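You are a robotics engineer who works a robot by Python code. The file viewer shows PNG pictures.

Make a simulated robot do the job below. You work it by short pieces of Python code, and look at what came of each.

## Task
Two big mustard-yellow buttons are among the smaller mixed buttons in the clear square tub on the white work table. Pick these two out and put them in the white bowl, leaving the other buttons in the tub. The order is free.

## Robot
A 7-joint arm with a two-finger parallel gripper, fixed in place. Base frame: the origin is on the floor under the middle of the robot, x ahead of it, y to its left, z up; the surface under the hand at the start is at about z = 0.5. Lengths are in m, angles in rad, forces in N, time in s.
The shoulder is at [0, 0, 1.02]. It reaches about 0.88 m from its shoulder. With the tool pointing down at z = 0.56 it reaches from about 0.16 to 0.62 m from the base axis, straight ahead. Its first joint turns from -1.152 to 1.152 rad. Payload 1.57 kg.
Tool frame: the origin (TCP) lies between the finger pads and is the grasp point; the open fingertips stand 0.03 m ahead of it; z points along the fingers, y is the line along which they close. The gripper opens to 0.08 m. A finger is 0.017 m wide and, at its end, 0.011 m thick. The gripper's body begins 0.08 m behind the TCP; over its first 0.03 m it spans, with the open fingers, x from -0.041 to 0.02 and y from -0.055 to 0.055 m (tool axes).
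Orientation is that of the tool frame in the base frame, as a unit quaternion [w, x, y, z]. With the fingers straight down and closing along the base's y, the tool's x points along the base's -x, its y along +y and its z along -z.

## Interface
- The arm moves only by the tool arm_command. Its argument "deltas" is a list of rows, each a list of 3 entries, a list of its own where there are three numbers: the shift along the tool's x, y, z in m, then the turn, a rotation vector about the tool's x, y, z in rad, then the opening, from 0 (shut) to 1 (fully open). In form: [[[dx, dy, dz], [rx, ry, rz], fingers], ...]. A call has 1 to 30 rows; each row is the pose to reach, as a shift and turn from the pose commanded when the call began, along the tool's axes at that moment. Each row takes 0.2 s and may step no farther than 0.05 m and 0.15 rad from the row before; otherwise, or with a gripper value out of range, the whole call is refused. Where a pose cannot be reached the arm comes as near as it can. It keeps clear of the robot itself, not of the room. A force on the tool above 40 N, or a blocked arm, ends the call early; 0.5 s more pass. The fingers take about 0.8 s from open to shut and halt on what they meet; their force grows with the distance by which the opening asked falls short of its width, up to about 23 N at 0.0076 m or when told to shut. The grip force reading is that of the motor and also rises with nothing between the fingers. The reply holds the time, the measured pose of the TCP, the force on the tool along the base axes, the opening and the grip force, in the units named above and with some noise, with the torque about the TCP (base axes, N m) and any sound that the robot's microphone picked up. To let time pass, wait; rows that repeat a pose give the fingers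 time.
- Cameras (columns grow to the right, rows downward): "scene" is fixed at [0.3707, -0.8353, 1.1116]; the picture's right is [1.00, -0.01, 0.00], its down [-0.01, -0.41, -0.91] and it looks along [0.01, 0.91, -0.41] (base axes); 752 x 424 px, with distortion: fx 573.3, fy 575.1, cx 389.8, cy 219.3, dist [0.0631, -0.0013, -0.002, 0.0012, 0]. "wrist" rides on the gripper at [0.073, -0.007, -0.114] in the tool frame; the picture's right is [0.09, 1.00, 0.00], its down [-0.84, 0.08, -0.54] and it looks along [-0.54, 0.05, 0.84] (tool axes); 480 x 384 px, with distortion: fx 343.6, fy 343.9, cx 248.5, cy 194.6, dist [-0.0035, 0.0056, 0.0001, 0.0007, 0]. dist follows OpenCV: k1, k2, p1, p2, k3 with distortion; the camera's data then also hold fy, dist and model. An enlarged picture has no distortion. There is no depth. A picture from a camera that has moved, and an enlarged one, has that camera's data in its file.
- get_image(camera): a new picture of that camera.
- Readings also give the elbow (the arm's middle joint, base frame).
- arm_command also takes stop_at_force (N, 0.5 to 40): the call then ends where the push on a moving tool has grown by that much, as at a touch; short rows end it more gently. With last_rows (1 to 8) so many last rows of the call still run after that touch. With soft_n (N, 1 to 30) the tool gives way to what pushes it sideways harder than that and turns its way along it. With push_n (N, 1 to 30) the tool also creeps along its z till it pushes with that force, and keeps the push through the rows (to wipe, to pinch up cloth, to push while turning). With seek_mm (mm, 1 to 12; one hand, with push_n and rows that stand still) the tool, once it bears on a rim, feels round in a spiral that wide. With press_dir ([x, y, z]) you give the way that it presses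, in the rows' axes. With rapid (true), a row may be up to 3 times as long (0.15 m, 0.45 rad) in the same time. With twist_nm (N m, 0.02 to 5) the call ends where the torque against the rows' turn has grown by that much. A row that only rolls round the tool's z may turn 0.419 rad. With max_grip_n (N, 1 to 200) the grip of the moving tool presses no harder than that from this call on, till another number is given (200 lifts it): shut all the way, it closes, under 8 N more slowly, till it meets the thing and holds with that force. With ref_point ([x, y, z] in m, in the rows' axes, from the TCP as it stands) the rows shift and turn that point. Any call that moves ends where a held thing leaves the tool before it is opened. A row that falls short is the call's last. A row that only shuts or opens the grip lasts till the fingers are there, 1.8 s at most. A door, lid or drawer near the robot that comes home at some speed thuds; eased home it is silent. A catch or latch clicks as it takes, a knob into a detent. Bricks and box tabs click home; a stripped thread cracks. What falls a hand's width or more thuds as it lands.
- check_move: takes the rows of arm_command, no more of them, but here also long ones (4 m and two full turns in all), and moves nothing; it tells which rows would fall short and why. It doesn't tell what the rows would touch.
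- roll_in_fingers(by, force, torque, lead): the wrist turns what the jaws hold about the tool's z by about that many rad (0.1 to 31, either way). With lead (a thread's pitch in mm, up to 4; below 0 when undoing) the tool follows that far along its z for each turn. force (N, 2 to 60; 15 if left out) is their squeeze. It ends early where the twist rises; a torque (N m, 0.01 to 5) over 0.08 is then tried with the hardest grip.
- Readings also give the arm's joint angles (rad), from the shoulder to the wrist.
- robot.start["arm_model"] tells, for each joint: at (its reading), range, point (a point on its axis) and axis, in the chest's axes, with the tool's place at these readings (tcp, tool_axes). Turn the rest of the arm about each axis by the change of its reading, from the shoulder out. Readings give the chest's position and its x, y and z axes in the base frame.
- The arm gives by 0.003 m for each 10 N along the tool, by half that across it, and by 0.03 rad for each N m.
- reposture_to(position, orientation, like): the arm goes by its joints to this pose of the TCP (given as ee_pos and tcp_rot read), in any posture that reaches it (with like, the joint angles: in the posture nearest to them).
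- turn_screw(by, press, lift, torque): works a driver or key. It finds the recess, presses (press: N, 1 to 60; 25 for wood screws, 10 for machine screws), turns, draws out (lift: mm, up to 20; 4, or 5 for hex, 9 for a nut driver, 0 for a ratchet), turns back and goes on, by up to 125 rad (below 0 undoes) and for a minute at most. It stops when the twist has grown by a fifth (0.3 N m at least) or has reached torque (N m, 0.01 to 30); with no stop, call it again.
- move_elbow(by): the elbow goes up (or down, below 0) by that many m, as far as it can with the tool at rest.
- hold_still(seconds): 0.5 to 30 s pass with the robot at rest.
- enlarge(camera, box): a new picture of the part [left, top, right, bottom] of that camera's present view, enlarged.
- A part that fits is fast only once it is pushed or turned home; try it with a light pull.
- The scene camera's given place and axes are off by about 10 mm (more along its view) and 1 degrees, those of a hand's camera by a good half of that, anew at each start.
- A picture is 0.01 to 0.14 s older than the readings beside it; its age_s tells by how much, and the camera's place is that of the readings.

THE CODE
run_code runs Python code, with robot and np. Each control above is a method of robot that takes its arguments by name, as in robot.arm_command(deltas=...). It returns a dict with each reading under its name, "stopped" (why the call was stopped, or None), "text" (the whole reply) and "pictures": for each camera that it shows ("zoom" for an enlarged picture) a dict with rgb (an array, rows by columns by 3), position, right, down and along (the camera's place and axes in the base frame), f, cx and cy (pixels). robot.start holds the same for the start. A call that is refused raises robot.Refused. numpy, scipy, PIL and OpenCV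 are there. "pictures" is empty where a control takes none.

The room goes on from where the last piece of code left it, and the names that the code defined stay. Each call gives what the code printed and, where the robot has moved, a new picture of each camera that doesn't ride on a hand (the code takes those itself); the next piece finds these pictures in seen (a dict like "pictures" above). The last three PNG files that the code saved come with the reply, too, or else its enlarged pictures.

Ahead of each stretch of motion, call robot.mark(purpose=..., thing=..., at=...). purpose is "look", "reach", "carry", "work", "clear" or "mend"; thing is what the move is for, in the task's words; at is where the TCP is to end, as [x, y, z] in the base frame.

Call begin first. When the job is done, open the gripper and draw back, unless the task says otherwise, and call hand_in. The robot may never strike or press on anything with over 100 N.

Request:
begin()

```text
The code runs in /workdir/runs/start0.
time_s: 0.0
ee_pos: [0.3915, -0.0142, 0.8151]
tcp_rot: [0.0, -0.001, 1.0, -0.001]
contact_force: [-0.1, 0.5, -0.1]
ft_torque: [0.03, 0.02, -0.03]
grip_width: 0.0801
finger_force: 0.1
joint angles: [0.035, 0.417, 0.473, 1.792, 0.0, 0.459, -0.035]
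elbow: [0.2339, -0.0078, 1.2786]
chest position: [-0.001, 0.0001, 1.0199]
chest axes: [[1.0, 0.0, 0.0], [0.0, 1.0, 0.0], [0.0, 0.0, 1.0]]
at 0 s; pictures: scene
```

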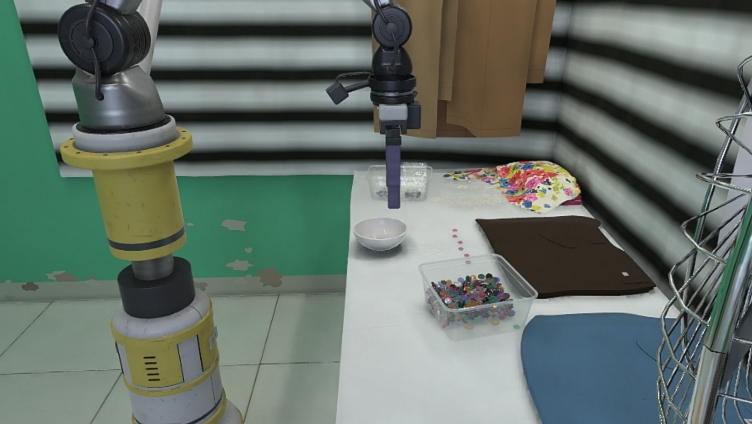

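```python
from PIL import Image
import cv2
print({k:v for k,v in robot.start.items() if k not in('pictures',)})
def sv(p,name,scale=1):
    im=Image.fromarray(np.asarray(p['rgb']).astype(np.uint8))
    if scale!=1: im=im.resize((int(im.width*scale),int(im.height*scale)),Image.LANCZOS)
    im.save(name)
def info(p): return {k:(v if k!='rgb' else v.shape) for k,v in p.items()}
z=robot.enlarge(camera='scene',box=[405,240,550,350])['pictures']['zoom'];sv(z,'a.png');print(info(z))
z2=robot.enlarge(camera='scene',box=[340,150,460,260])['pictures']['zoom'];sv(z2,'b.png');print(info(z2))
w0=robot.get_image(camera='wrist')['pictures']['wrist'];sv(w0,'c.png',2);print(info(w0))
print(info(robot.start['pictures']['scene']))
```

```text
{'stopped': None, 'text': 'time_s: 0.0\nee_pos: [0.3915, -0.0142, 0.8151]\ntcp_rot: [0.0, -0.001, 1.0, -0.001]\ncontact_force: [-0.1, 0.5, -0.1]\nft_torque: [0.03, 0.02, -0.03]\ngrip_width: 0.0801\nfinger_force: 0.1\njoint angles: [0.035, 0.417, 0.473, 1.792, 0.0, 0.459, -0.035]\nelbow: [0.2339, -0.0078, 1.2786]\nchest position: [-0.001, 0.0001, 1.0199]\nchest axes: [[1.0, 0.0, 0.0], [0.0, 1.0, 0.0], [0.0, 0.0, 1.0]]', 'time_s': 0.0, 'ee_pos': [0.3915, -0.0142, 0.8151], 'tcp_rot': [0.0, -0.001, 1.0, -0.001], 'contact_force': [-0.1, 0.5, -0.1], 'ft_torque': [0.03, 0.02, -0.03], 'grip_width': 0.0801, 'finger_force': 0.1, 'joint angles': [0.035, 0.417, 0.473, 1.792, 0.0, 0.459, -0.035], 'elbow': [0.2339, -0.0078, 1.2786], 'chest position': [-0.001, 0.0001, 1.0199], 'chest axes': [[1.0, 0.0, 0.0], [0.0, 1.0, 0.0], [0.0, 0.0, 1.0]], 'arm_model': {'at': [0.03403, 0.41766, 0.47246, 1.79176, 0.0, 0.45972, -0.03403], 'range': [[-1.11701, 1.11701], [-1.46608, 2.05949], [-0.45379, 1.65806], [0.03491, 2.56563], [-2.86234, 2.86234], [-2.00713, 2.00713], [-3.00197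, 3.00197]], 'point': [[0.0, 0.0, -0.118], [0.0, 0.0, 0.0], [0.0749, -0.0026, 0.1689], [0.2365, -0.0081, 0.263], [0.3034, -0.0103, 0.1924], [0.3909, -0.0133, 0.0154], [0.3909, -0.0133, -0.0506]], 'axis': [[0.0, 0.0, -1.0], [0.0341, 0.9994, 0.0], [0.0341, 0.9994, 0.0], [0.0341, 0.9994, 0.0], [0.4435, -0.0151, -0.8962], [0.034, 0.9994, 0.0], [0.0, 0.0, -1.0]], 'slides': [False, False, False, False, False, False, False], 'tcp': [0.3909, -0.0133, -0.2056], 'tool_axes': [[-1.0, 0.0, 0.0], [0.0, 1.0, 0.0], [0.0, 0.0, -1.0]]}}
{'position': array([ 0.3707, -0.8353,  1.1116]), 'right': array([ 0.9999, -0.015 ,  0.    ]), 'down': array([-0.0062, -0.4122, -0.9111]), 'along': array([ 0.0137,  0.911 , -0.4123]), 'f': 2204.0, 'cx': 40.6, 'cy': -79.4, 'age_s': 0.036, 'rgb': (421, 752, 3)}
{'position': array([ 0.3707, -0.8353,  1.1116]), 'right': array([ 0.9999, -0.015 ,  0.    ]), 'down': array([-0.0062, -0.4122, -0.9111]), 'along': array([ 0.0137,  0.911 , -0.4123]), 'f': 2200.6, 'cx': 336.9, 'cy': 264.6, 'age_s': 0.036, 'rgb': (421, 752, 3)}
{'position': array([ 0.3181, -0.0214,  0.9283]), 'right': array([-0.0929,  0.9957,  0.0015]), 'down': array([0.8363, 0.0772, 0.5428]), 'along': array([ 0.5403,  0.0517, -0.8399]), 'f': 343.6, 'cx': 248.5, 'cy': 194.6, 'fy': 343.9, 'dist': array([-0.0035,  0.0056,  0.0001,  0.0007,  0.    ]), 'model': 'radial', 'age_s': 0.04, 'rgb': (384, 480, 3)}
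{'position': array([ 0.3707, -0.8353,  1.1116]), 'right': array([ 0.9999, -0.015 ,  0.    ]), 'down': array([-0.0062, -0.4122, -0.9111]), 'along': array([ 0.0137,  0.911 , -0.4123]), 'f': 573.3, 'cx': 389.8, 'cy': 219.3, 'fy': 575.1, 'dist': array([ 0.0631, -0.0013, -0.002 ,  0.0012,  0.    ]), 'model': 'radial', 'age_s': 0.036, 'rgb': (424, 752, 3)}
at 0 s; pictures: a.png, b.png, c.png
```

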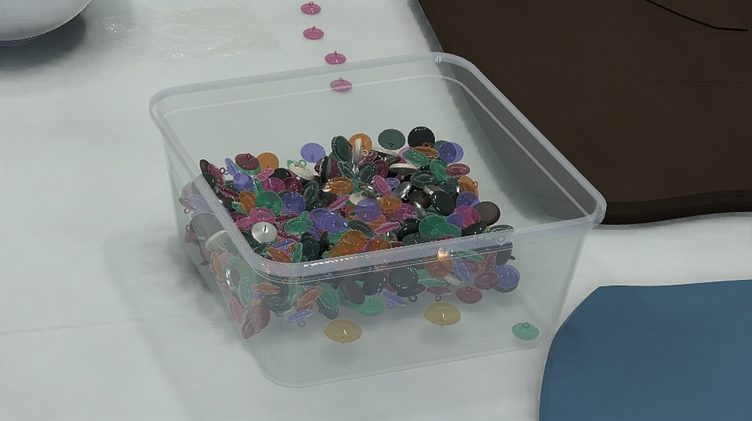

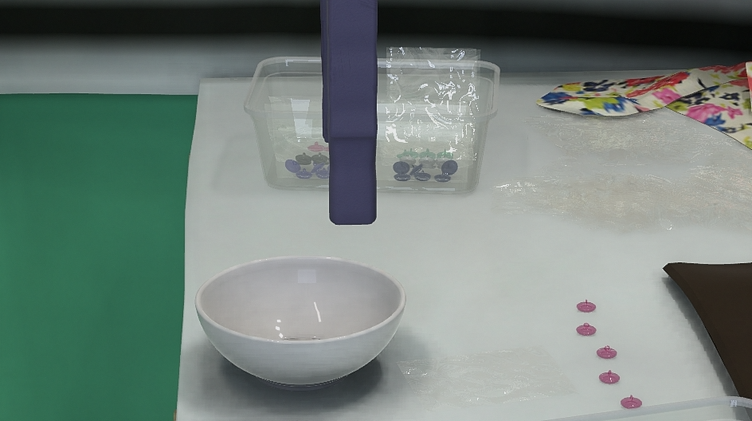

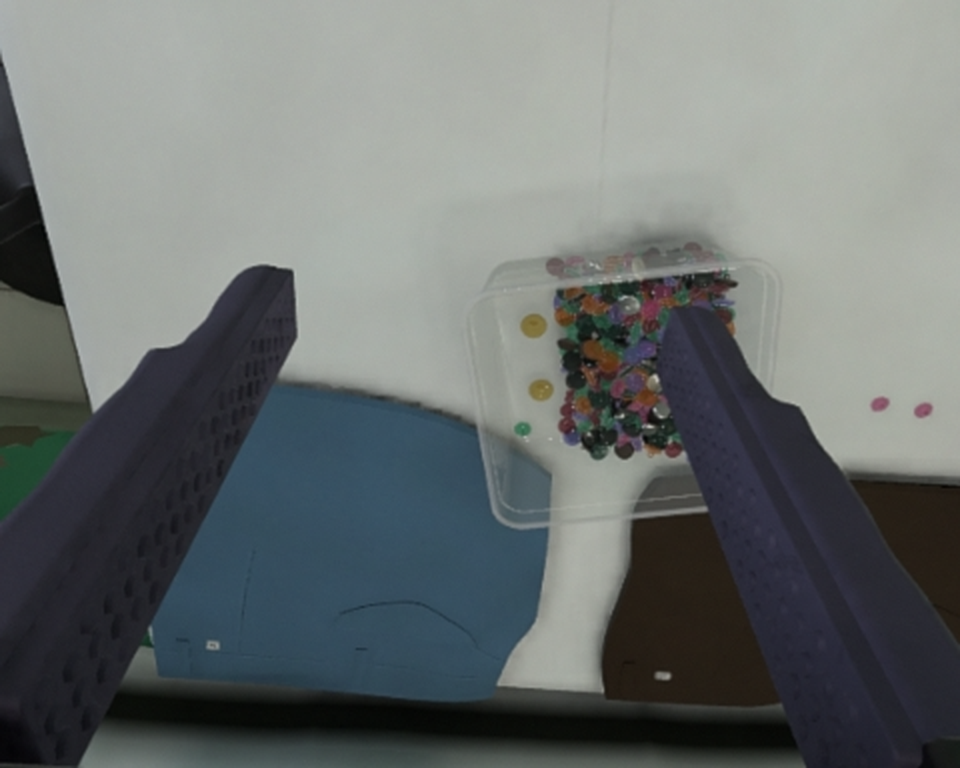

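```python
zs=robot.enlarge(camera='scene',box=[450,310,530,345])['pictures']['zoom'];sv(zs,'a.png',1.5);print(info(zs))
zw=robot.enlarge(camera='wrist',box=[220,110,410,275])['pictures']['zoom'];sv(zw,'b.png',2);print(info(zw))
zw2=robot.enlarge(camera='wrist',box=[235,145,305,225])['pictures']['zoom'];sv(zw2,'c.png',2);print(info(zw2))
```

```text
{'position': array([ 0.3707, -0.8353,  1.1116]), 'right': array([ 0.9999, -0.015 ,  0.    ]), 'down': array([-0.0062, -0.4122, -0.9111]), 'along': array([ 0.0137,  0.911 , -0.4123]), 'f': 5429.3, 'cx': -568.4, 'cy': -807.6, 'age_s': 0.036, 'rgb': (421, 752, 3)}
{'position': array([ 0.3181, -0.0214,  0.9283]), 'right': array([-0.0929,  0.9957,  0.0015]), 'down': array([0.8363, 0.0772, 0.5428]), 'along': array([ 0.5403,  0.0517, -0.8399]), 'f': 800.1, 'cx': 85.2, 'cy': 196.8, 'age_s': 0.04, 'rgb': (384, 480, 3)}
{'position': array([ 0.3181, -0.0214,  0.9283]), 'right': array([-0.0929,  0.9957,  0.0015]), 'down': array([0.8363, 0.0772, 0.5428]), 'along': array([ 0.5403,  0.0517, -0.8399]), 'f': 1651.8, 'cx': 136.7, 'cy': 238.0, 'age_s': 0.04, 'rgb': (384, 480, 3)}
at 0 s; pictures: a.png, b.png, c.png
```

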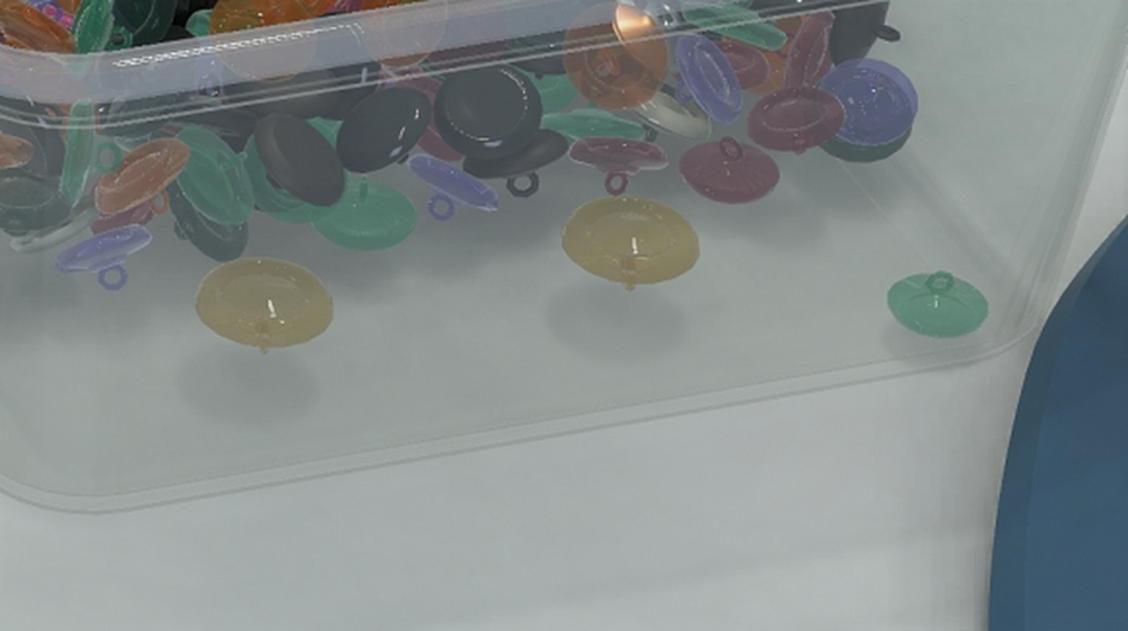

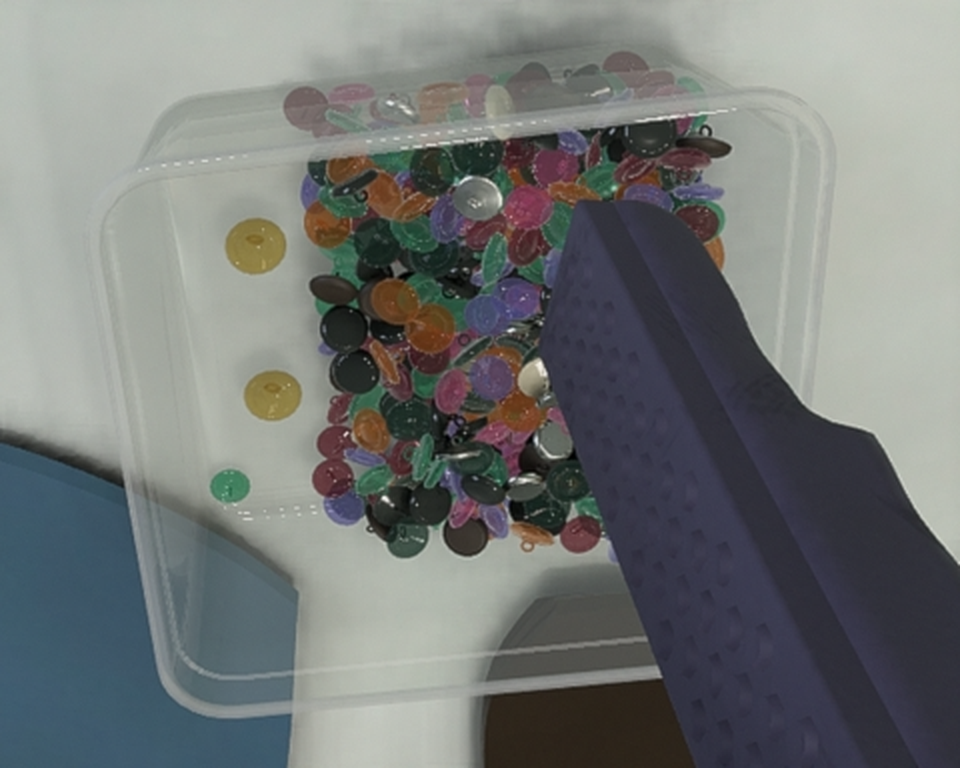

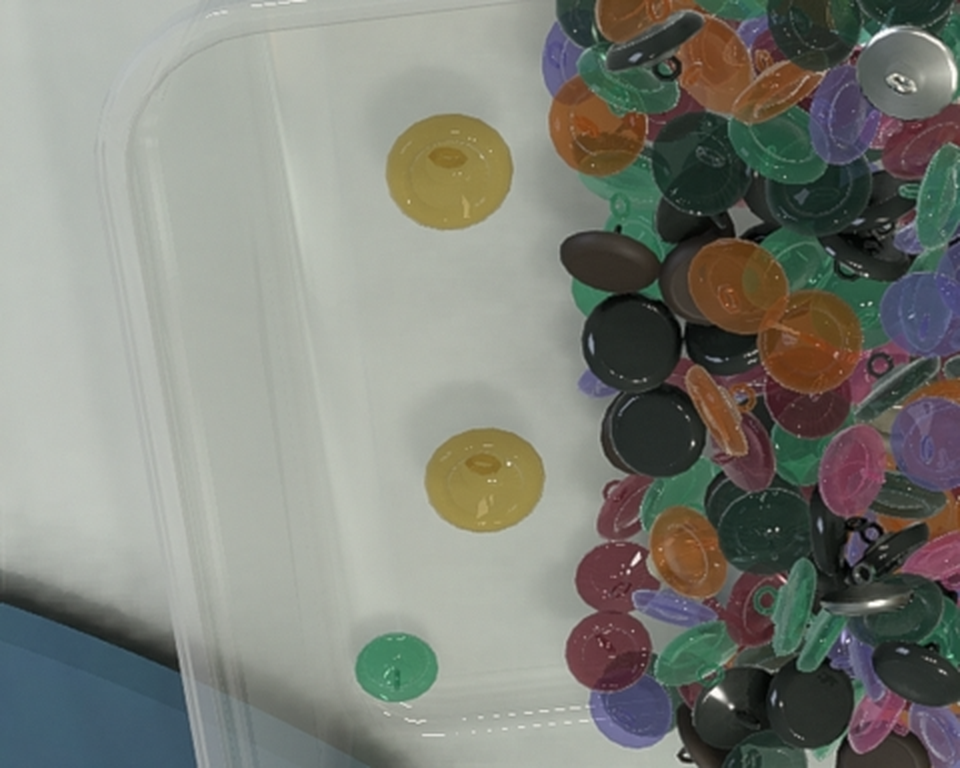

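```python
def ray(p,u,v):
    if 'dist' in p:
        K=np.array([[p['f'],0,p['cx']],[0,p['fy'],p['cy']],[0,0,1]])
        x,y=cv2.undistortPoints(np.array([[[u,v]]],float),K,np.array(p['dist']))[0,0]
    else: x,y=(u-p['cx'])/p['f'],(v-p['cy'])/p['f']
    d=p['along']+x*p['right']+y*p['down']
    return np.array(p['position']),d/np.linalg.norm(d)
def tri(*rs):
    A=np.zeros((3,3));b=np.zeros(3)
    for o,d in rs:
        M=np.eye(3)-np.outer(d,d);A+=M;b+=M@o
    X=np.linalg.solve(A,b)
    return X.round(4),[round(float(np.linalg.norm(np.cross(X-o,d))),4) for o,d in rs]
def onz(r,z):
    o,d=r;return (o+d*(z-o[2])/d[2]).round(4)
def proj(p,X):
    q=np.array(X)-p['position'];z=q@p['along']
    return np.array([p['cx']+p['f']*(q@p['right'])/z,p['cy']+p['f']*(q@p['down'])/z])
for n,a,b in [('A',(264,302),(449.5,171)),('B',(630.5,240),(485,480)),('green',(938,305),(397,667))]:
    X,e=tri(ray(zs,a[0]/1.5,a[1]/1.5),ray(zw2,b[0]/2,b[1]/2));print(n,X,e)
    print(' dia', 138/1.5/zs['f']*((X-zs['position'])@zs['along']), 126/2/zw2['f']*((X-zw2['position'])@zw2['along']))
# rim corners
for n,a,b in [('nearL',(272,270),(106,182)),('nearR',(600,215),(178,702)),('farL',(156,97),(812,103))]:
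    print(n,tri(ray(z,*a),ray(zw,b[0]/2,b[1]/2)))
print('pink',tri(ray(z,341,86),ray(w0,880/2,404/2)),tri(ray(z,335,59),ray(w0,923.5/2,410/2)))
```

```text
A [0.5279 0.0234 0.5136] [0.0034, 0.0034]
 dia 0.01747013354944468 0.01769620455866328
B [0.5766 0.0344 0.5157] [0.004, 0.004]
 dia 0.017636574365019433 0.018654192063203776
green [0.6145 0.0256 0.5117] [0.0042, 0.0042]
 dia 0.017537473184388412 0.019545986850708318
nearL (array([ 0.4851, -0.021 ,  0.575 ]), [0.0009, 0.0009])
nearR (array([0.6384, 0.0105, 0.5855]), [0.0048, 0.0048])
farL (array([0.4473, 0.143 , 0.5724]), [0.0039, 0.0039])
pink (array([0.5674, 0.2838, 0.5052]), [0.0085, 0.0085]) (array([0.5687, 0.3169, 0.5058]), [0.009, 0.009])
at 0 s; pictures: none, as the robot has not moved
```

```python
from scipy.spatial.transform import Rotation as Rot, Slerp
for zz in (0.5,0.505):
    print(zz,'floor nl',onz(ray(z,270,383),zz),'nr',onz(ray(z,545,338),zz),'bowl foot front',onz(ray(z2,303,390),zz))
for zz in (0.545,0.555):
    print(zz,[onz(ray(z2,*p),zz) for p in [(195,300),(406,298),(300,256),(300,344)]])
print('wrist floor: left wall',onz(ray(zw,240/2,92/2),0.503),onz(ray(zw,600/2,47/2),0.503),'near wall',onz(ray(zw,163/2,170/2),0.503),onz(ray(zw,210/2,480/2),0.503))
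R0=np.array([[-1,0,0],[0,1,0],[0,0,-1.]])
cmd={'p':np.array([0.3909,-0.0133,0.8144]),'R':R0.copy(),'g':1.0}
def Ryaw(deg): return Rot.from_euler('z',deg,degrees=True).as_matrix()@R0
def rows_from(poses):
    return [[(cmd['R'].T@(p-cmd['p'])).tolist(),Rot.from_matrix(cmd['R'].T@R).as_rotvec().tolist(),float(g)] for p,R,g in poses]
def ease(t): return 0.5*t+0.5*(3*t*t-2*t**3)
def line(p,R,g,n):
    p=np.array(p,float);rv=Rot.from_matrix(cmd['R'].T@R).as_rotvec();out=[]
    for i in range(1,n+1):
        s=ease(i/n)
        out.append((cmd['p']+s*(p-cmd['p']),cmd['R']@Rot.from_rotvec(s*rv).as_matrix(),cmd['g']+s*(g-cmd['g'])))
    return out
def go(poses,**kw):
    r=robot.arm_command(deltas=rows_from(poses),**kw)
    cmd['p'],cmd['R'],cmd['g']=np.array(poses[-1][0]),poses[-1][1],poses[-1][2]
    print(r['text'])
    return r
RG=Ryaw(102.3)
print(robot.check_move(deltas=rows_from([(np.array(p),RG,0.4) for p in [(0.527,0.023,0.65),(0.527,0.023,0.533),(0.527,0.023,0.65),(0.37,0.42,0.62),(0.37,0.42,0.55),(0.37,0.42,0.65),(0.577,0.034,0.65),(0.577,0.034,0.533)]]))['text'])
sv(robot.enlarge(camera='wrist',box=[100,120,180,184])['pictures']['zoom'],'a.png',2)
sv(robot.enlarge(camera='scene',box=[355,90,435,215])['pictures']['zoom'],'b.png',2)
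```

```text
0.5 floor nl [ 0.4887 -0.0012  0.5   ] nr [0.6231 0.0321 0.5   ] bowl foot front [0.368  0.3343 0.5   ]
0.505 floor nl [ 0.4878 -0.008   0.505 ] nr [0.621  0.0251 0.505 ] bowl foot front [0.368  0.3247 0.505 ]
0.545 [array([0.3032, 0.3661, 0.545 ]), array([0.4305, 0.3671, 0.545 ]), array([0.3665, 0.4301, 0.545 ]), array([0.3665, 0.3056, 0.545 ])]
0.555 [array([0.3044, 0.3449, 0.555 ]), array([0.4295, 0.3458, 0.555 ]), array([0.3666, 0.4078, 0.555 ]), array([0.3666, 0.2854, 0.555 ])]
wrist floor: left wall [0.489  0.0149 0.503 ] [0.4666 0.1129 0.503 ] near wall [ 0.515  -0.0045  0.503 ] [0.6241 0.0208 0.503 ]
every row is in reach
at 0 s; pictures: scene, a.png, b.png
```

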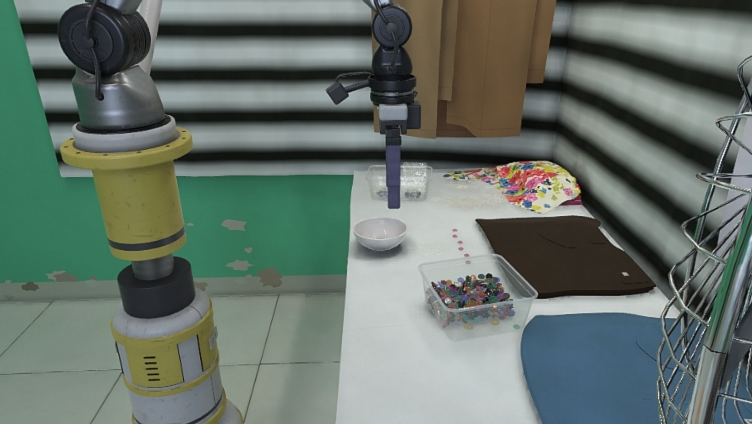

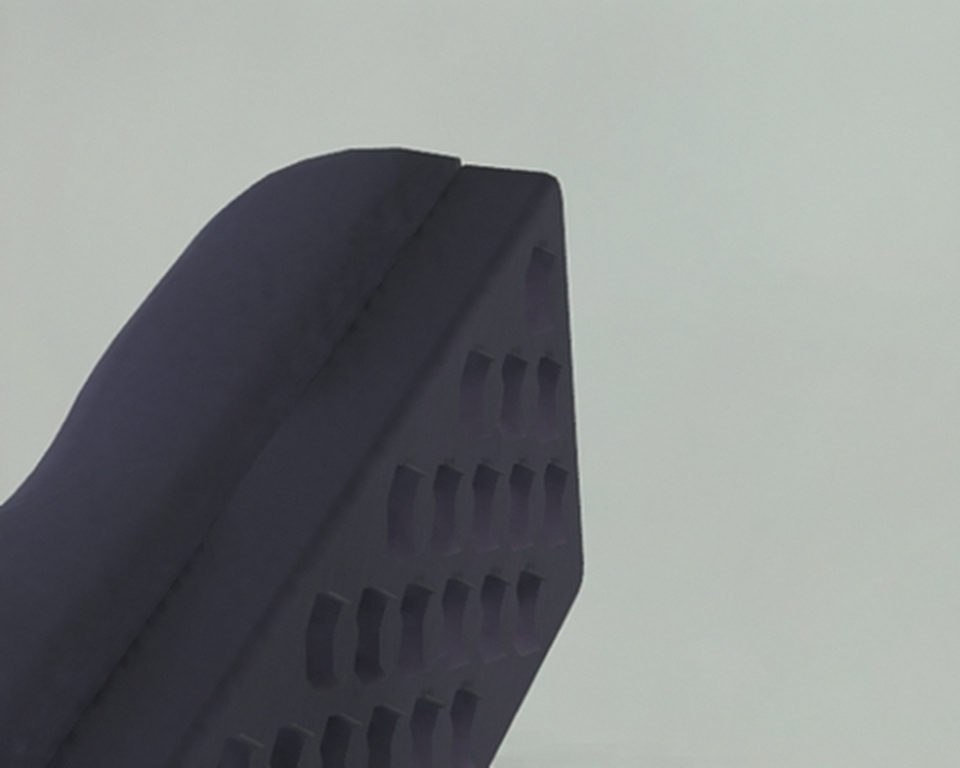

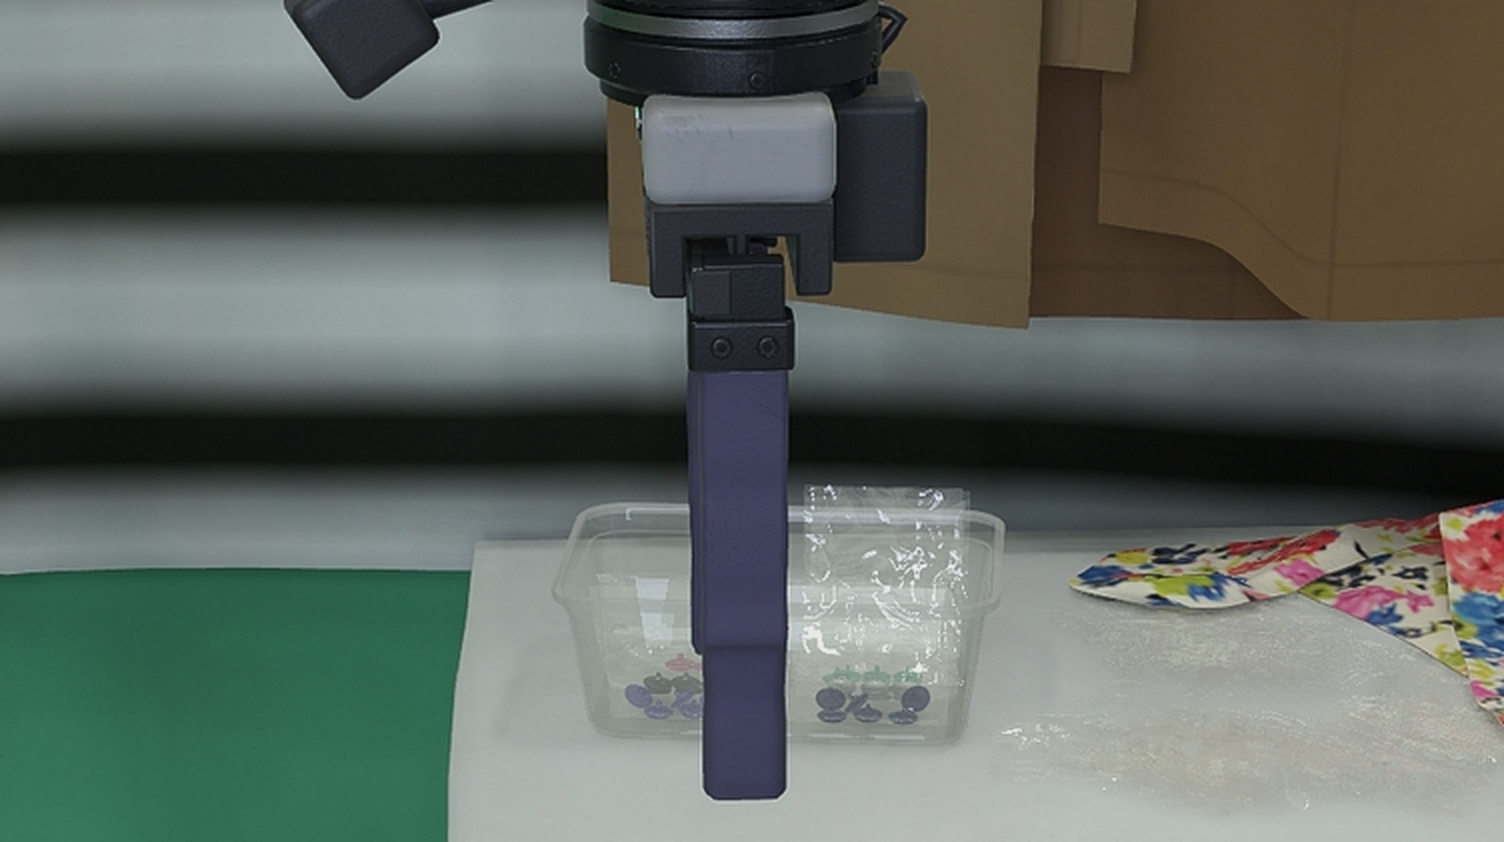

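```python
fL0=robot.enlarge(camera='wrist',box=[100,120,180,184])['pictures']['zoom']
fR0=robot.enlarge(camera='wrist',box=[300,140,380,204])['pictures']['zoom'];sv(fR0,'a.png',2);print(info(fL0),info(fR0))
s0=robot.enlarge(camera='scene',box=[355,90,435,215])['pictures']['zoom']
robot.mark(purpose='reach',thing='first big mustard-yellow button',at=[0.527,0.023,0.64])
r1=go(line([0.527,0.023,0.64],RG,0.4,16))
w1=robot.get_image(camera='wrist')['pictures']['wrist'];sv(w1,'b.png',2);print(info(w1))
s1=robot.enlarge(camera='scene',box=[405,230,550,350])['pictures']['zoom'];sv(s1,'c.png',2)
```

```text
{'position': array([ 0.3181, -0.0214,  0.9283]), 'right': array([-0.0929,  0.9957,  0.0015]), 'down': array([0.8363, 0.0772, 0.5428]), 'along': array([ 0.5403,  0.0517, -0.8399]), 'f': 2056.2, 'cx': 890.1, 'cy': 446.9, 'age_s': 0.04, 'rgb': (384, 480, 3)} {'position': array([ 0.3181, -0.0214,  0.9283]), 'right': array([-0.0929,  0.9957,  0.0015]), 'down': array([0.8363, 0.0772, 0.5428]), 'along': array([ 0.5403,  0.0517, -0.8399]), 'f': 2062.6, 'cx': -309.5, 'cy': 327.3, 'age_s': 0.04, 'rgb': (384, 480, 3)}
time_s: 3.7
ee_pos: [0.5262, 0.0218, 0.6388]
tcp_rot: [0.002, 0.781, -0.625, 0.0]
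contact_force: [-0.6, -0.4, 0.9]
ft_torque: [0.0, -0.03, 0.01]
grip_width: 0.032
finger_force: 0.0
joint angles: [-0.045, 1.107, 0.361, 1.126, -0.009, 0.55, -1.738]
elbow: [0.3554, 0.0172, 1.0921]
joints allow a turn about the tool's z of: [4.712, -1.222]
chest position: [-0.001, 0.0001, 1.0199]
chest axes: [[1.0, 0.0, 0.0], [0.0, 1.0, 0.0], [0.0, 0.0, 1.0]]
{'position': array([ 0.5491, -0.047 ,  0.7537]), 'right': array([-0.9522, -0.3057,  0.0031]), 'down': array([-0.2558,  0.8023,  0.5394]), 'along': array([-0.1673,  0.5128, -0.842 ]), 'f': 343.6, 'cx': 248.5, 'cy': 194.6, 'fy': 343.9, 'dist': array([-0.0035,  0.0056,  0.0001,  0.0007,  0.    ]), 'model': 'radial', 'age_s': 0.032, 'rgb': (384, 480, 3)}
at 4 s; pictures: scene, a.png, b.png, c.png
```

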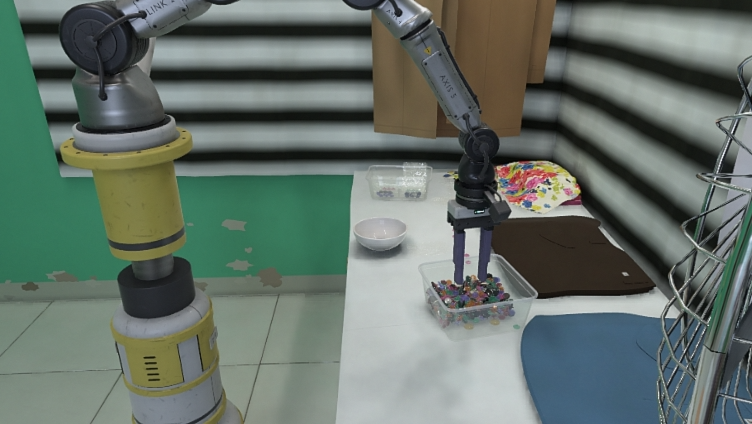

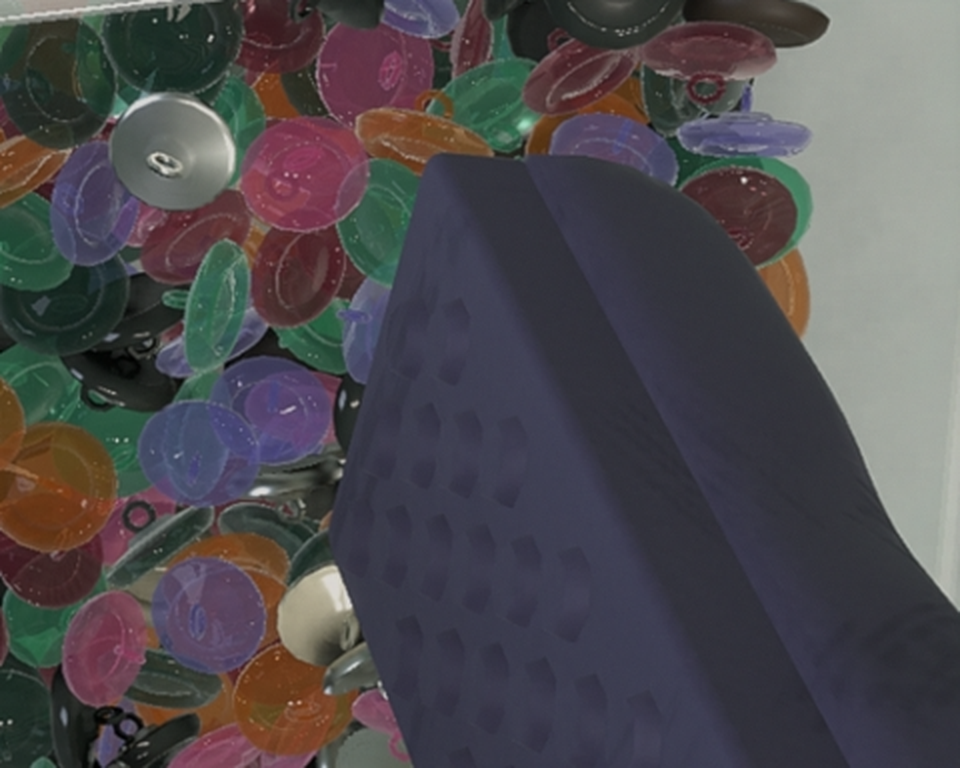

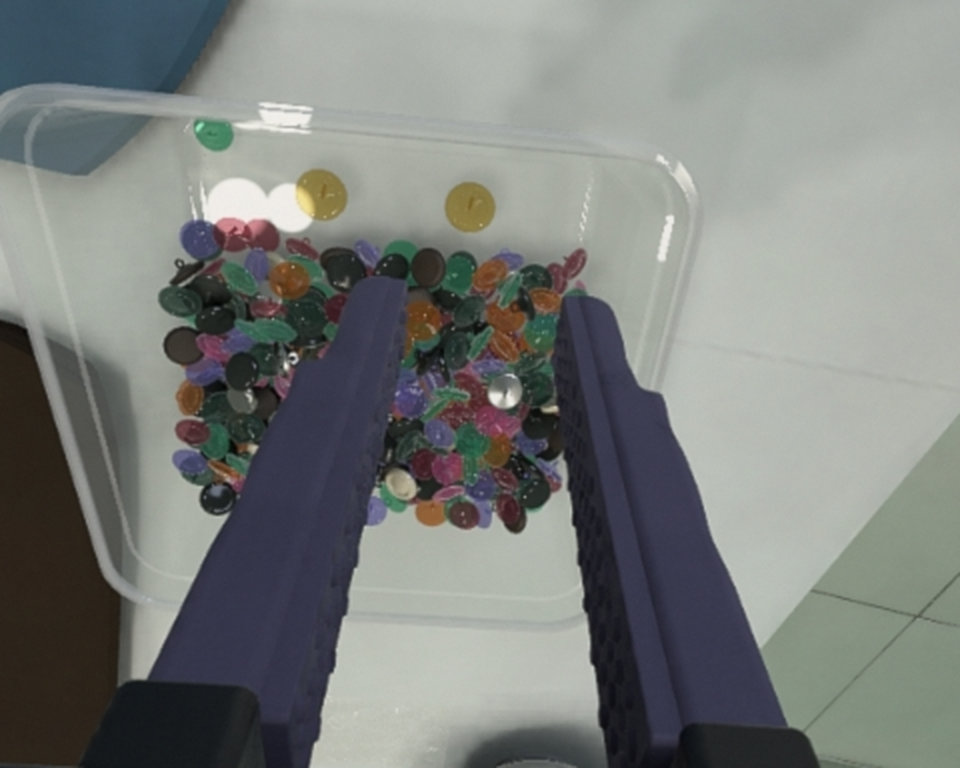

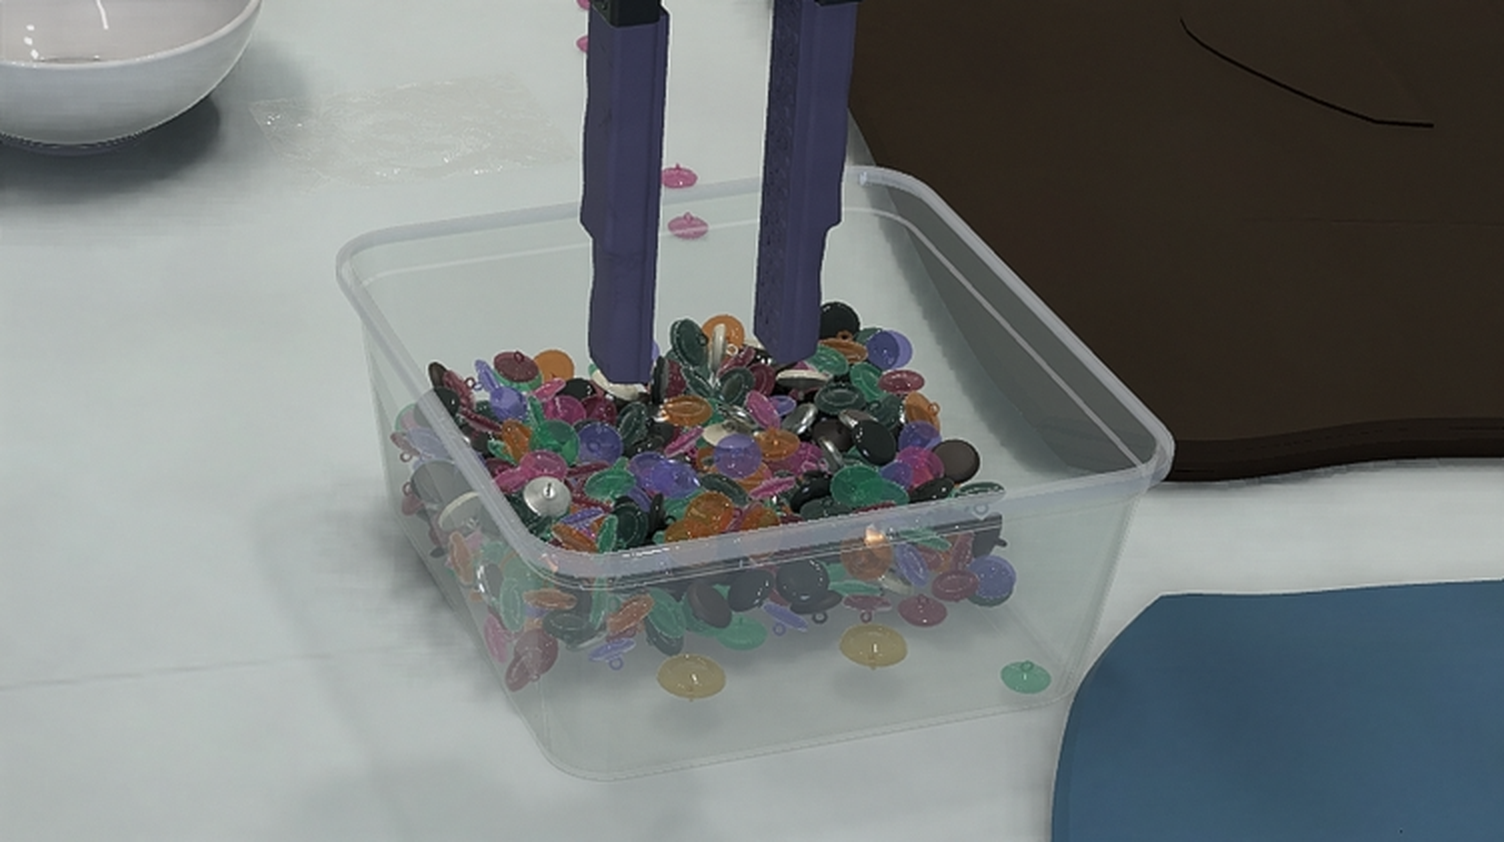

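```python
w1a=robot.enlarge(camera='wrist',box=[80,50,300,226])['pictures']['zoom'];sv(w1a,'a.png',3);print(info(w1a))
w1b=robot.enlarge(camera='wrist',box=[180,120,310,200])['pictures']['zoom'];sv(w1b,'b.png',2);print(info(w1b))
s1b=robot.enlarge(camera='scene',box=[440,255,500,290])['pictures']['zoom'];sv(s1b,'c.png',1.5);print(info(s1b),info(s0))
```

```text
{'position': array([ 0.5491, -0.047 ,  0.7537]), 'right': array([-0.9522, -0.3057,  0.0031]), 'down': array([-0.2558,  0.8023,  0.5394]), 'along': array([-0.1673,  0.5128, -0.842 ]), 'f': 748.4, 'cx': 367.7, 'cy': 315.2, 'age_s': 0.032, 'rgb': (384, 480, 3)}
{'position': array([ 0.5491, -0.047 ,  0.7537]), 'right': array([-0.9522, -0.3057,  0.0031]), 'down': array([-0.2558,  0.8023,  0.5394]), 'along': array([-0.1673,  0.5128, -0.842 ]), 'f': 1268.8, 'cx': 253.0, 'cy': 319.7, 'age_s': 0.032, 'rgb': (384, 480, 3)}
{'position': array([ 0.3707, -0.8353,  1.1116]), 'right': array([ 0.9999, -0.015 ,  0.    ]), 'down': array([-0.0062, -0.4122, -0.9111]), 'along': array([ 0.0137,  0.911 , -0.4123]), 'f': 6902.3, 'cx': -587.5, 'cy': -427.6, 'age_s': 0.027, 'rgb': (421, 752, 3)} {'position': array([ 0.3707, -0.8353,  1.1116]), 'right': array([ 0.9999, -0.015 ,  0.    ]), 'down': array([-0.0062, -0.4122, -0.9111]), 'along': array([ 0.0137,  0.911 , -0.4123]), 'f': 1944.0, 'cx': 358.4, 'cy': 435.0, 'age_s': 0.036, 'rgb': (421, 752, 3)}
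at 4 s; pictures: a.png, b.png, c.png
```

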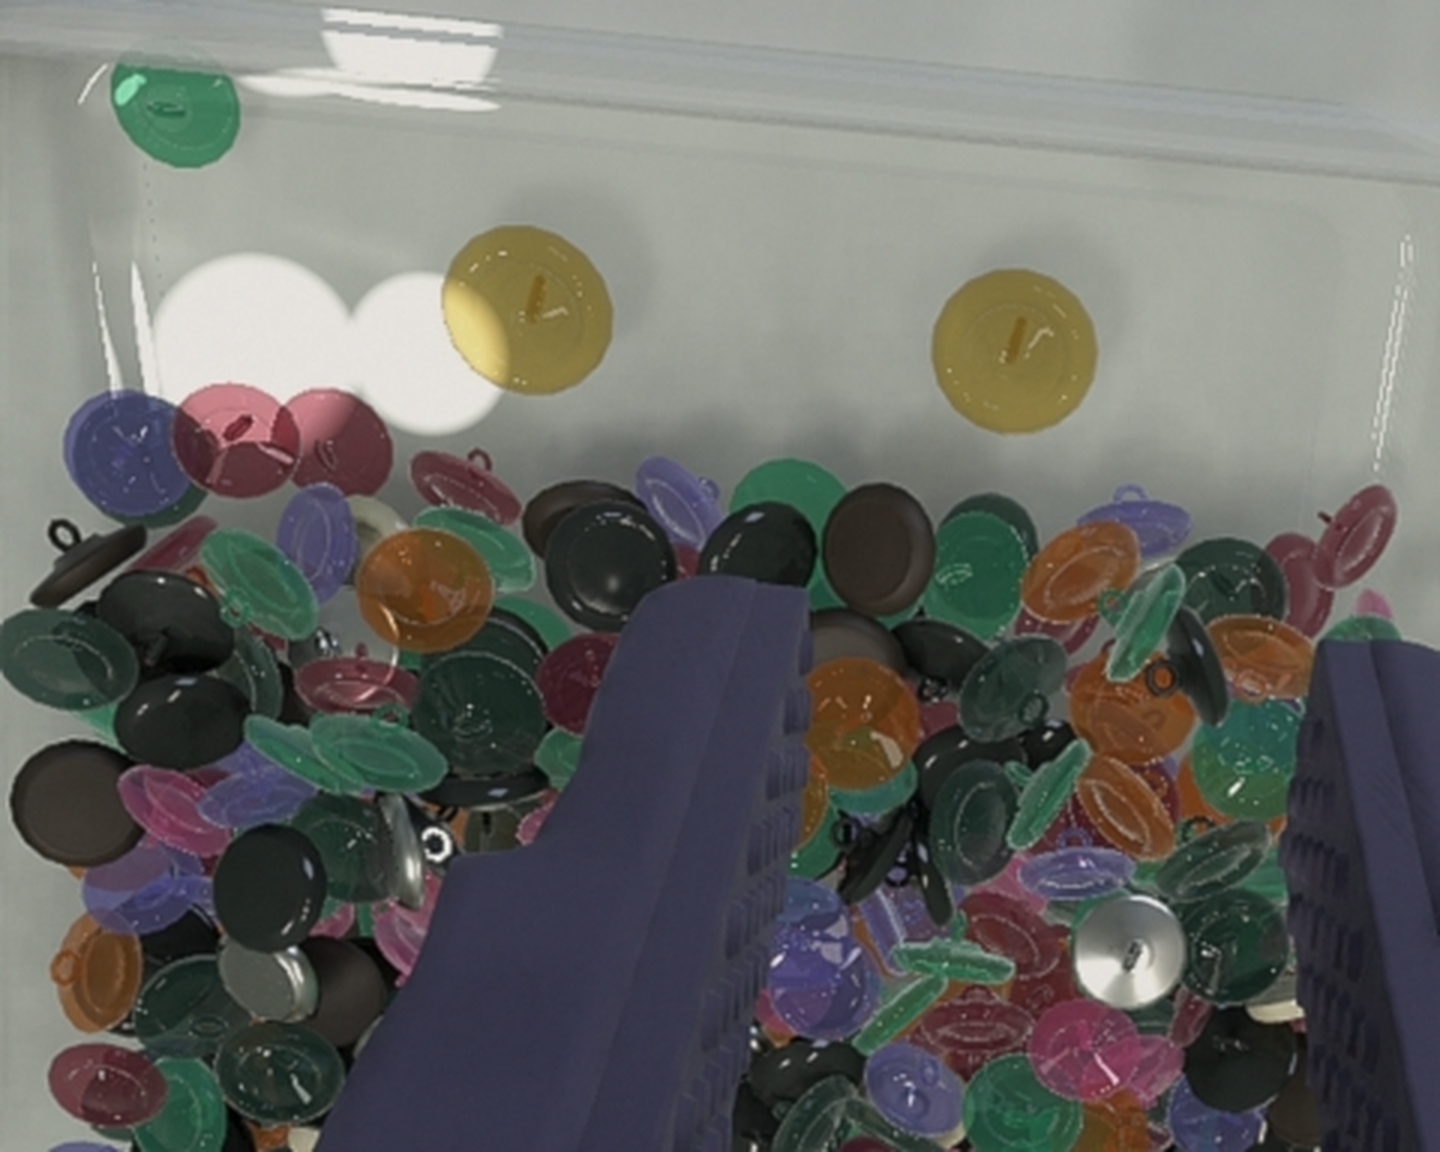

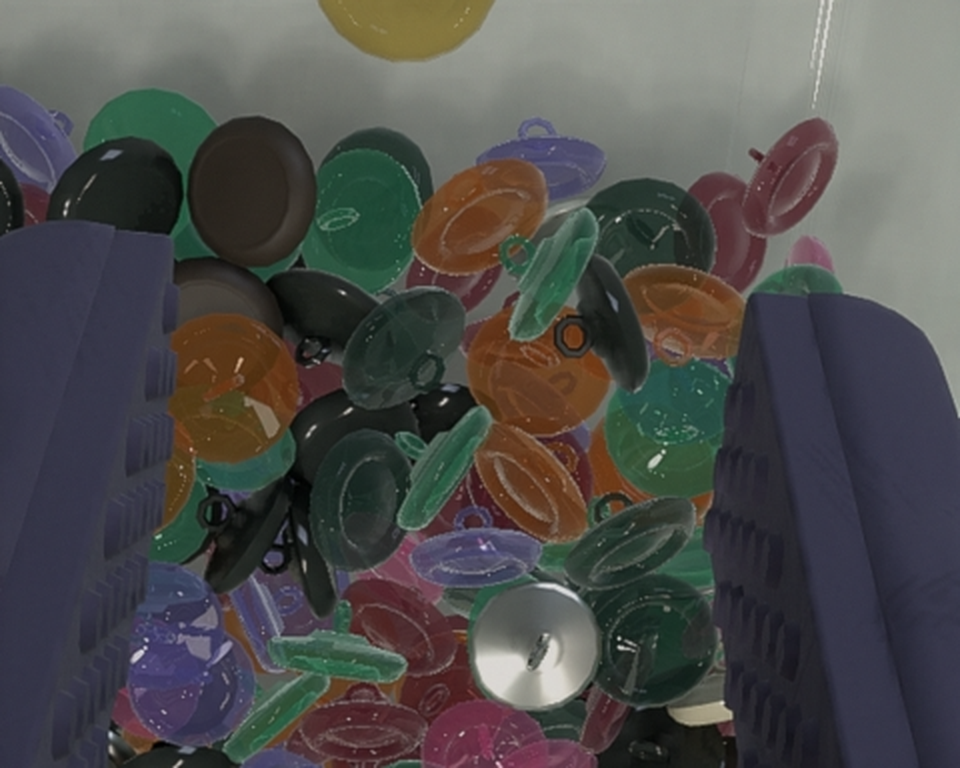

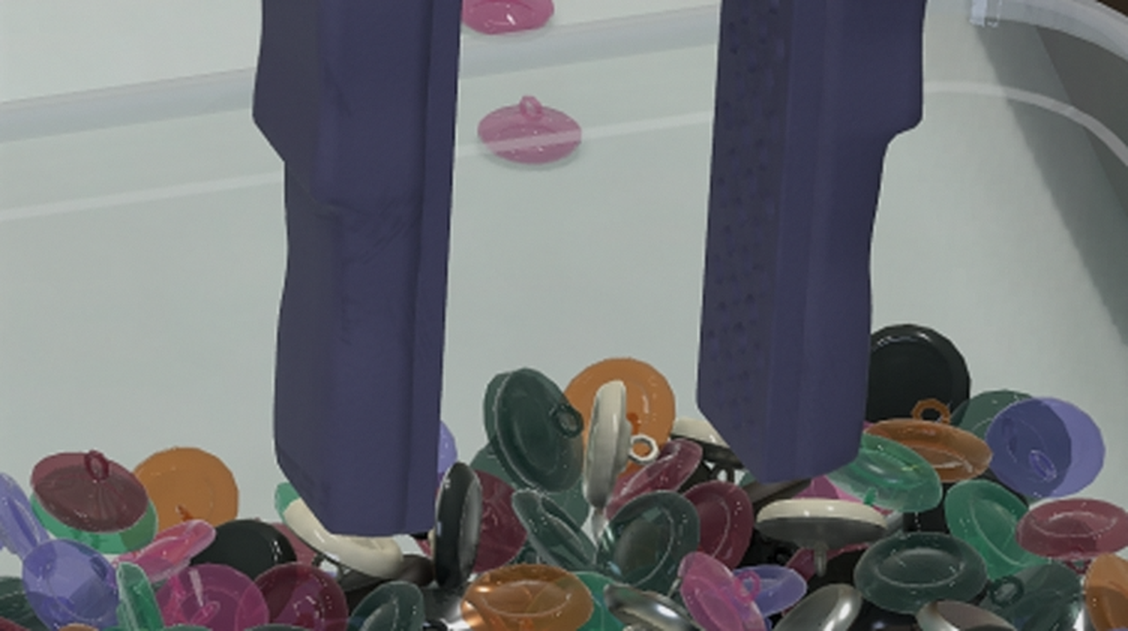

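```python
from scipy.optimize import least_squares
def pose(r):
    q=r['tcp_rot'];return np.array(r['ee_pos']),Rot.from_quat([q[1],q[2],q[3],q[0]]).as_matrix()
P0=pose(robot.start);P1=pose(r1)
def corr(p,d):
    M=np.array([p['right'],p['down'],p['along']]).T
    M2=M@Rot.from_rotvec(d[3:6]).as_matrix()
    q=dict(p);q['position']=p['position']+M@d[:3];q['right'],q['down'],q['along']=M2.T
    return q
def isS(p): return p['position'][1]<-0.8
def px(u,v,s): return np.array([(u+.5)/s-.5,(v+.5)/s-.5])
obs={'A':[(zs,px(264,302,1.5)),(zw2,px(449.5,171,2)),(w1a,px(1014.5,351,3))],
'B':[(zs,px(630.5,240,1.5)),(zw2,px(485,480,2)),(w1a,px(527,310,3))],
'g':[(zs,px(938,305,1.5)),(zw2,px(397,667,2)),(w1a,px(176,106,3))],
'sil':[(s1,px(547,496,2)),(zw2,px(907,72,2)),(w1a,px(1128,951,3))],
'pur':[(zs,px(868,101,1.5)),(zw2,px(631,707,2)),(w1a,px(130,453,3))],
'br':[(zs,px(298,160,1.5)),(zw2,px(610,261,2)),(w1a,px(878,549,3))],
'br2':[(s1,px(956,461,2)),(zw,px(465,536,2)),(w1a,px(78,803,3))],
'or':[(s1b,px(620,405,1.5)),(w1,px(431,512,2))],
'pink':[(s1b,px(529,133,1.5)),(w0,px(880,404,2))]}
tips=[(fL0,P0,1,-.04,px(558,174,2)),(fL0,P0,-1,-.04,px(584,585,2)),(fR0,P0,1,.04,px(428,154,2)),(fR0,P0,-1,.04,px(328,540,2)),
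(w1b,P1,1,-.016,px(172,236,2)),(w1b,P1,1,.016,px(749,293,2)),
(s1b,P1,1,.016,px(434,532,1.5)),(s1b,P1,1,-.016,px(765,482,1.5)),(s1b,P1,-1,-.016,px(697,408,1.5)),(s0,P0,0,-.047,px(745,799,2))]
def fit():
    names=list(obs)
    def res(x):
        dw,ds=x[:6],x[6:12];hw,dy,dz=x[12:15];o=[]
        C=lambda p:corr(p,ds if isS(p) else dw)
        for i,n in enumerate(names):
            X=x[15+3*i:18+3*i]
            for p,uv in obs[n]:
                o+=list((proj(C(p),X)-uv)/p['f']*np.linalg.norm(X-p['position'])/0.0007)
        for p,P,sx,y,uv in tips:
            X=P[0]+P[1]@np.array([sx*(0.0085+hw),y+np.sign(y)*dy,0.03+dz])
            o+=list((proj(C(p),X)-uv)/p['f']*np.linalg.norm(X-p['position'])/(0.0008 if isS(p) else 0.0003))
        o+=list(dw[:3]/0.005)+list(dw[3:]/0.01)+list(ds[:3]/0.012)+list(ds[3:]/0.018)+[hw/0.001,dy/0.001,dz/0.0005]
        return np.array(o)
    x0=np.r_[np.zeros(15),np.concatenate([tri(*[ray(p,*uv) for p,uv in obs[n]])[0] for n in names])]
    s=least_squares(res,x0,x_scale=0.001);sd=np.sqrt(np.diag(np.linalg.inv(s.jac.T@s.jac)))
    print('rms',np.sqrt(np.mean(s.fun**2)),'max',abs(s.fun).max());print(s.x[:15].round(4))
    pts={n:s.x[15+3*i:18+3*i] for i,n in enumerate(names)}
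    for i,n in enumerate(names): print(n,pts[n].round(4),sd[15+3*i:18+3*i].round(4))
    return s.x[:6],s.x[6:12],pts
dw,ds,pts=fit()
C=lambda p:corr(p,ds if isS(p) else dw)
for zz in (0.5,):
    print(zz,'floor nl',onz(ray(C(z),270,383),zz),'nr',onz(ray(C(z),545,338),zz),'bowl foot front',onz(ray(C(z2),303,390),zz))
for zz in (0.545,0.555):
    print(zz,[onz(ray(C(z2),*p),zz) for p in [(195,300),(406,298),(300,256),(300,344)]])
print('dia',165/3/w1a['f']*((pts['A']-C(w1a)['position'])@C(w1a)['along']))
for n,uv in(('A',(264,353)),('B',(630,291))):
    o,d=ray(C(zs),*px(*uv,1.5));print('shank bottom',o+d*(pts[n][1]-o[1])/d[1])
```

```text
rms 3.0833050570607843 max 14.595164221861731
[ 0.0022 -0.0008  0.012   0.0048  0.0087 -0.0084  0.0146  0.0258 -0.0401
  0.0344 -0.0156  0.0039 -0.0008  0.0001 -0.0005]
A [0.5287 0.0292 0.5132] [0.0005 0.0006 0.0013]
B [0.5777 0.0405 0.5148] [0.0006 0.0007 0.0014]
g [0.6162 0.033  0.5091] [0.0007 0.0008 0.0015]
sil [0.497  0.0828 0.5357] [0.0005 0.0007 0.0013]
pur [0.6135 0.0671 0.5189] [0.0007 0.0009 0.0015]
br [0.5363 0.0519 0.5206] [0.0005 0.0007 0.0014]
br2 [0.61   0.1016 0.5342] [0.0007 0.001  0.0015]
or [0.529  0.0832 0.5951] [0.0005 0.0019 0.0017]
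pink [0.5582 0.2737 0.5234] [0.0016 0.0023 0.0028]
0.5 floor nl [0.4901 0.0046 0.5   ] nr [0.6288 0.0408 0.5   ] bowl foot front [0.3601 0.378  0.5   ]
0.545 [array([0.2907, 0.4196, 0.545 ]), array([0.4266, 0.4195, 0.545 ]), array([0.3574, 0.493 , 0.545 ]), array([0.3593, 0.3495, 0.545 ])]
0.555 [array([0.2924, 0.3963, 0.555 ]), array([0.4259, 0.3962, 0.555 ]), array([0.3579, 0.4684, 0.555 ]), array([0.3597, 0.3275, 0.555 ])]
dia 0.01714011935912647
shank bottom [0.52767202 0.02917367 0.50535436]
shank bottom [0.5776288  0.04050625 0.50702833]
at 4 s; pictures: none, as the robot has not moved
```

```python
del obs['or']
dw,ds,pts=fit()
def rep():
    for n in obs: print(n,[((proj(C(p),pts[n])-uv)/p['f']*np.linalg.norm(pts[n]-p['position'])*1000).round(1).tolist() for p,uv in obs[n]])
rep()
for zz in (0.5,):
    print(zz,'floor nl',onz(ray(C(z),270,383),zz),'nr',onz(ray(C(z),545,338),zz),'bowl foot front',onz(ray(C(z2),303,390),zz))
for zz in (0.545,0.555):
    print(zz,[onz(ray(C(z2),*p),zz) for p in [(195,300),(406,298),(300,256),(300,344)]])
print('dia',165/3/w1a['f']*((pts['A']-C(w1a)['position'])@C(w1a)['along']))
for n,uv in(('A',(264,353)),('B',(630,291))):
    o,d=ray(C(zs),*px(*uv,1.5));print('shank bottom',o+d*(pts[n][1]-o[1])/d[1])
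```

```text
rms 0.6974426976718223 max 2.454227412420331
[ 0.0022  0.0001  0.0082  0.0083  0.0099 -0.0116 -0.0098 -0.001  -0.011
  0.0053  0.0143  0.0166 -0.0006  0.0009 -0.0001]
A [0.5297 0.0297 0.5093] [0.0005 0.0006 0.0014]
B [0.58   0.042  0.5089] [0.0006 0.0007 0.0015]
g [0.6192 0.0344 0.5029] [0.0007 0.0008 0.0016]
sil [0.4982 0.0847 0.5306] [0.0005 0.0008 0.0013]
pur [0.6176 0.0703 0.5108] [0.0007 0.0009 0.0016]
br [0.5378 0.0533 0.5153] [0.0005 0.0007 0.0014]
br2 [0.6149 0.1068 0.5247] [0.0008 0.0011 0.0016]
pink [0.572  0.2954 0.4976] [0.0018 0.0026 0.0032]
A [[-0.0, 0.2], [-0.2, 0.1], [-0.0, 0.3]]
B [[0.2, 0.1], [-0.2, 0.0], [0.1, 0.2]]
g [[0.3, -0.1], [0.1, -0.0], [0.3, -0.1]]
sil [[-0.1, -0.0], [0.0, 0.1], [-0.0, -0.1]]
pur [[0.2, -0.0], [0.1, 0.1], [0.3, -0.0]]
br [[0.1, -0.1], [-0.1, -0.2], [-0.1, 0.0]]
br2 [[0.0, -0.2], [0.2, -0.1], [0.0, -0.3]]
pink [[0.2, -0.1], [-0.0, -0.2]]
0.5 floor nl [0.4917 0.0024 0.5   ] nr [0.6282 0.0321 0.5   ] bowl foot front [0.3761 0.351  0.5   ]
0.545 [array([0.311 , 0.3881, 0.545 ]), array([0.441 , 0.3839, 0.545 ]), array([0.377 , 0.4517, 0.545 ]), array([0.3744, 0.323 , 0.545 ])]
0.555 [array([0.3118, 0.3666, 0.555 ]), array([0.4396, 0.3624, 0.555 ]), array([0.3767, 0.429 , 0.555 ]), array([0.3742, 0.3026, 0.555 ])]
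dia 0.017687126828054834
shank bottom [0.53012169 0.02971552 0.50153739]
shank bottom [0.58027635 0.04201703 0.50099603]
at 4 s; pictures: none, as the robot has not moved
```

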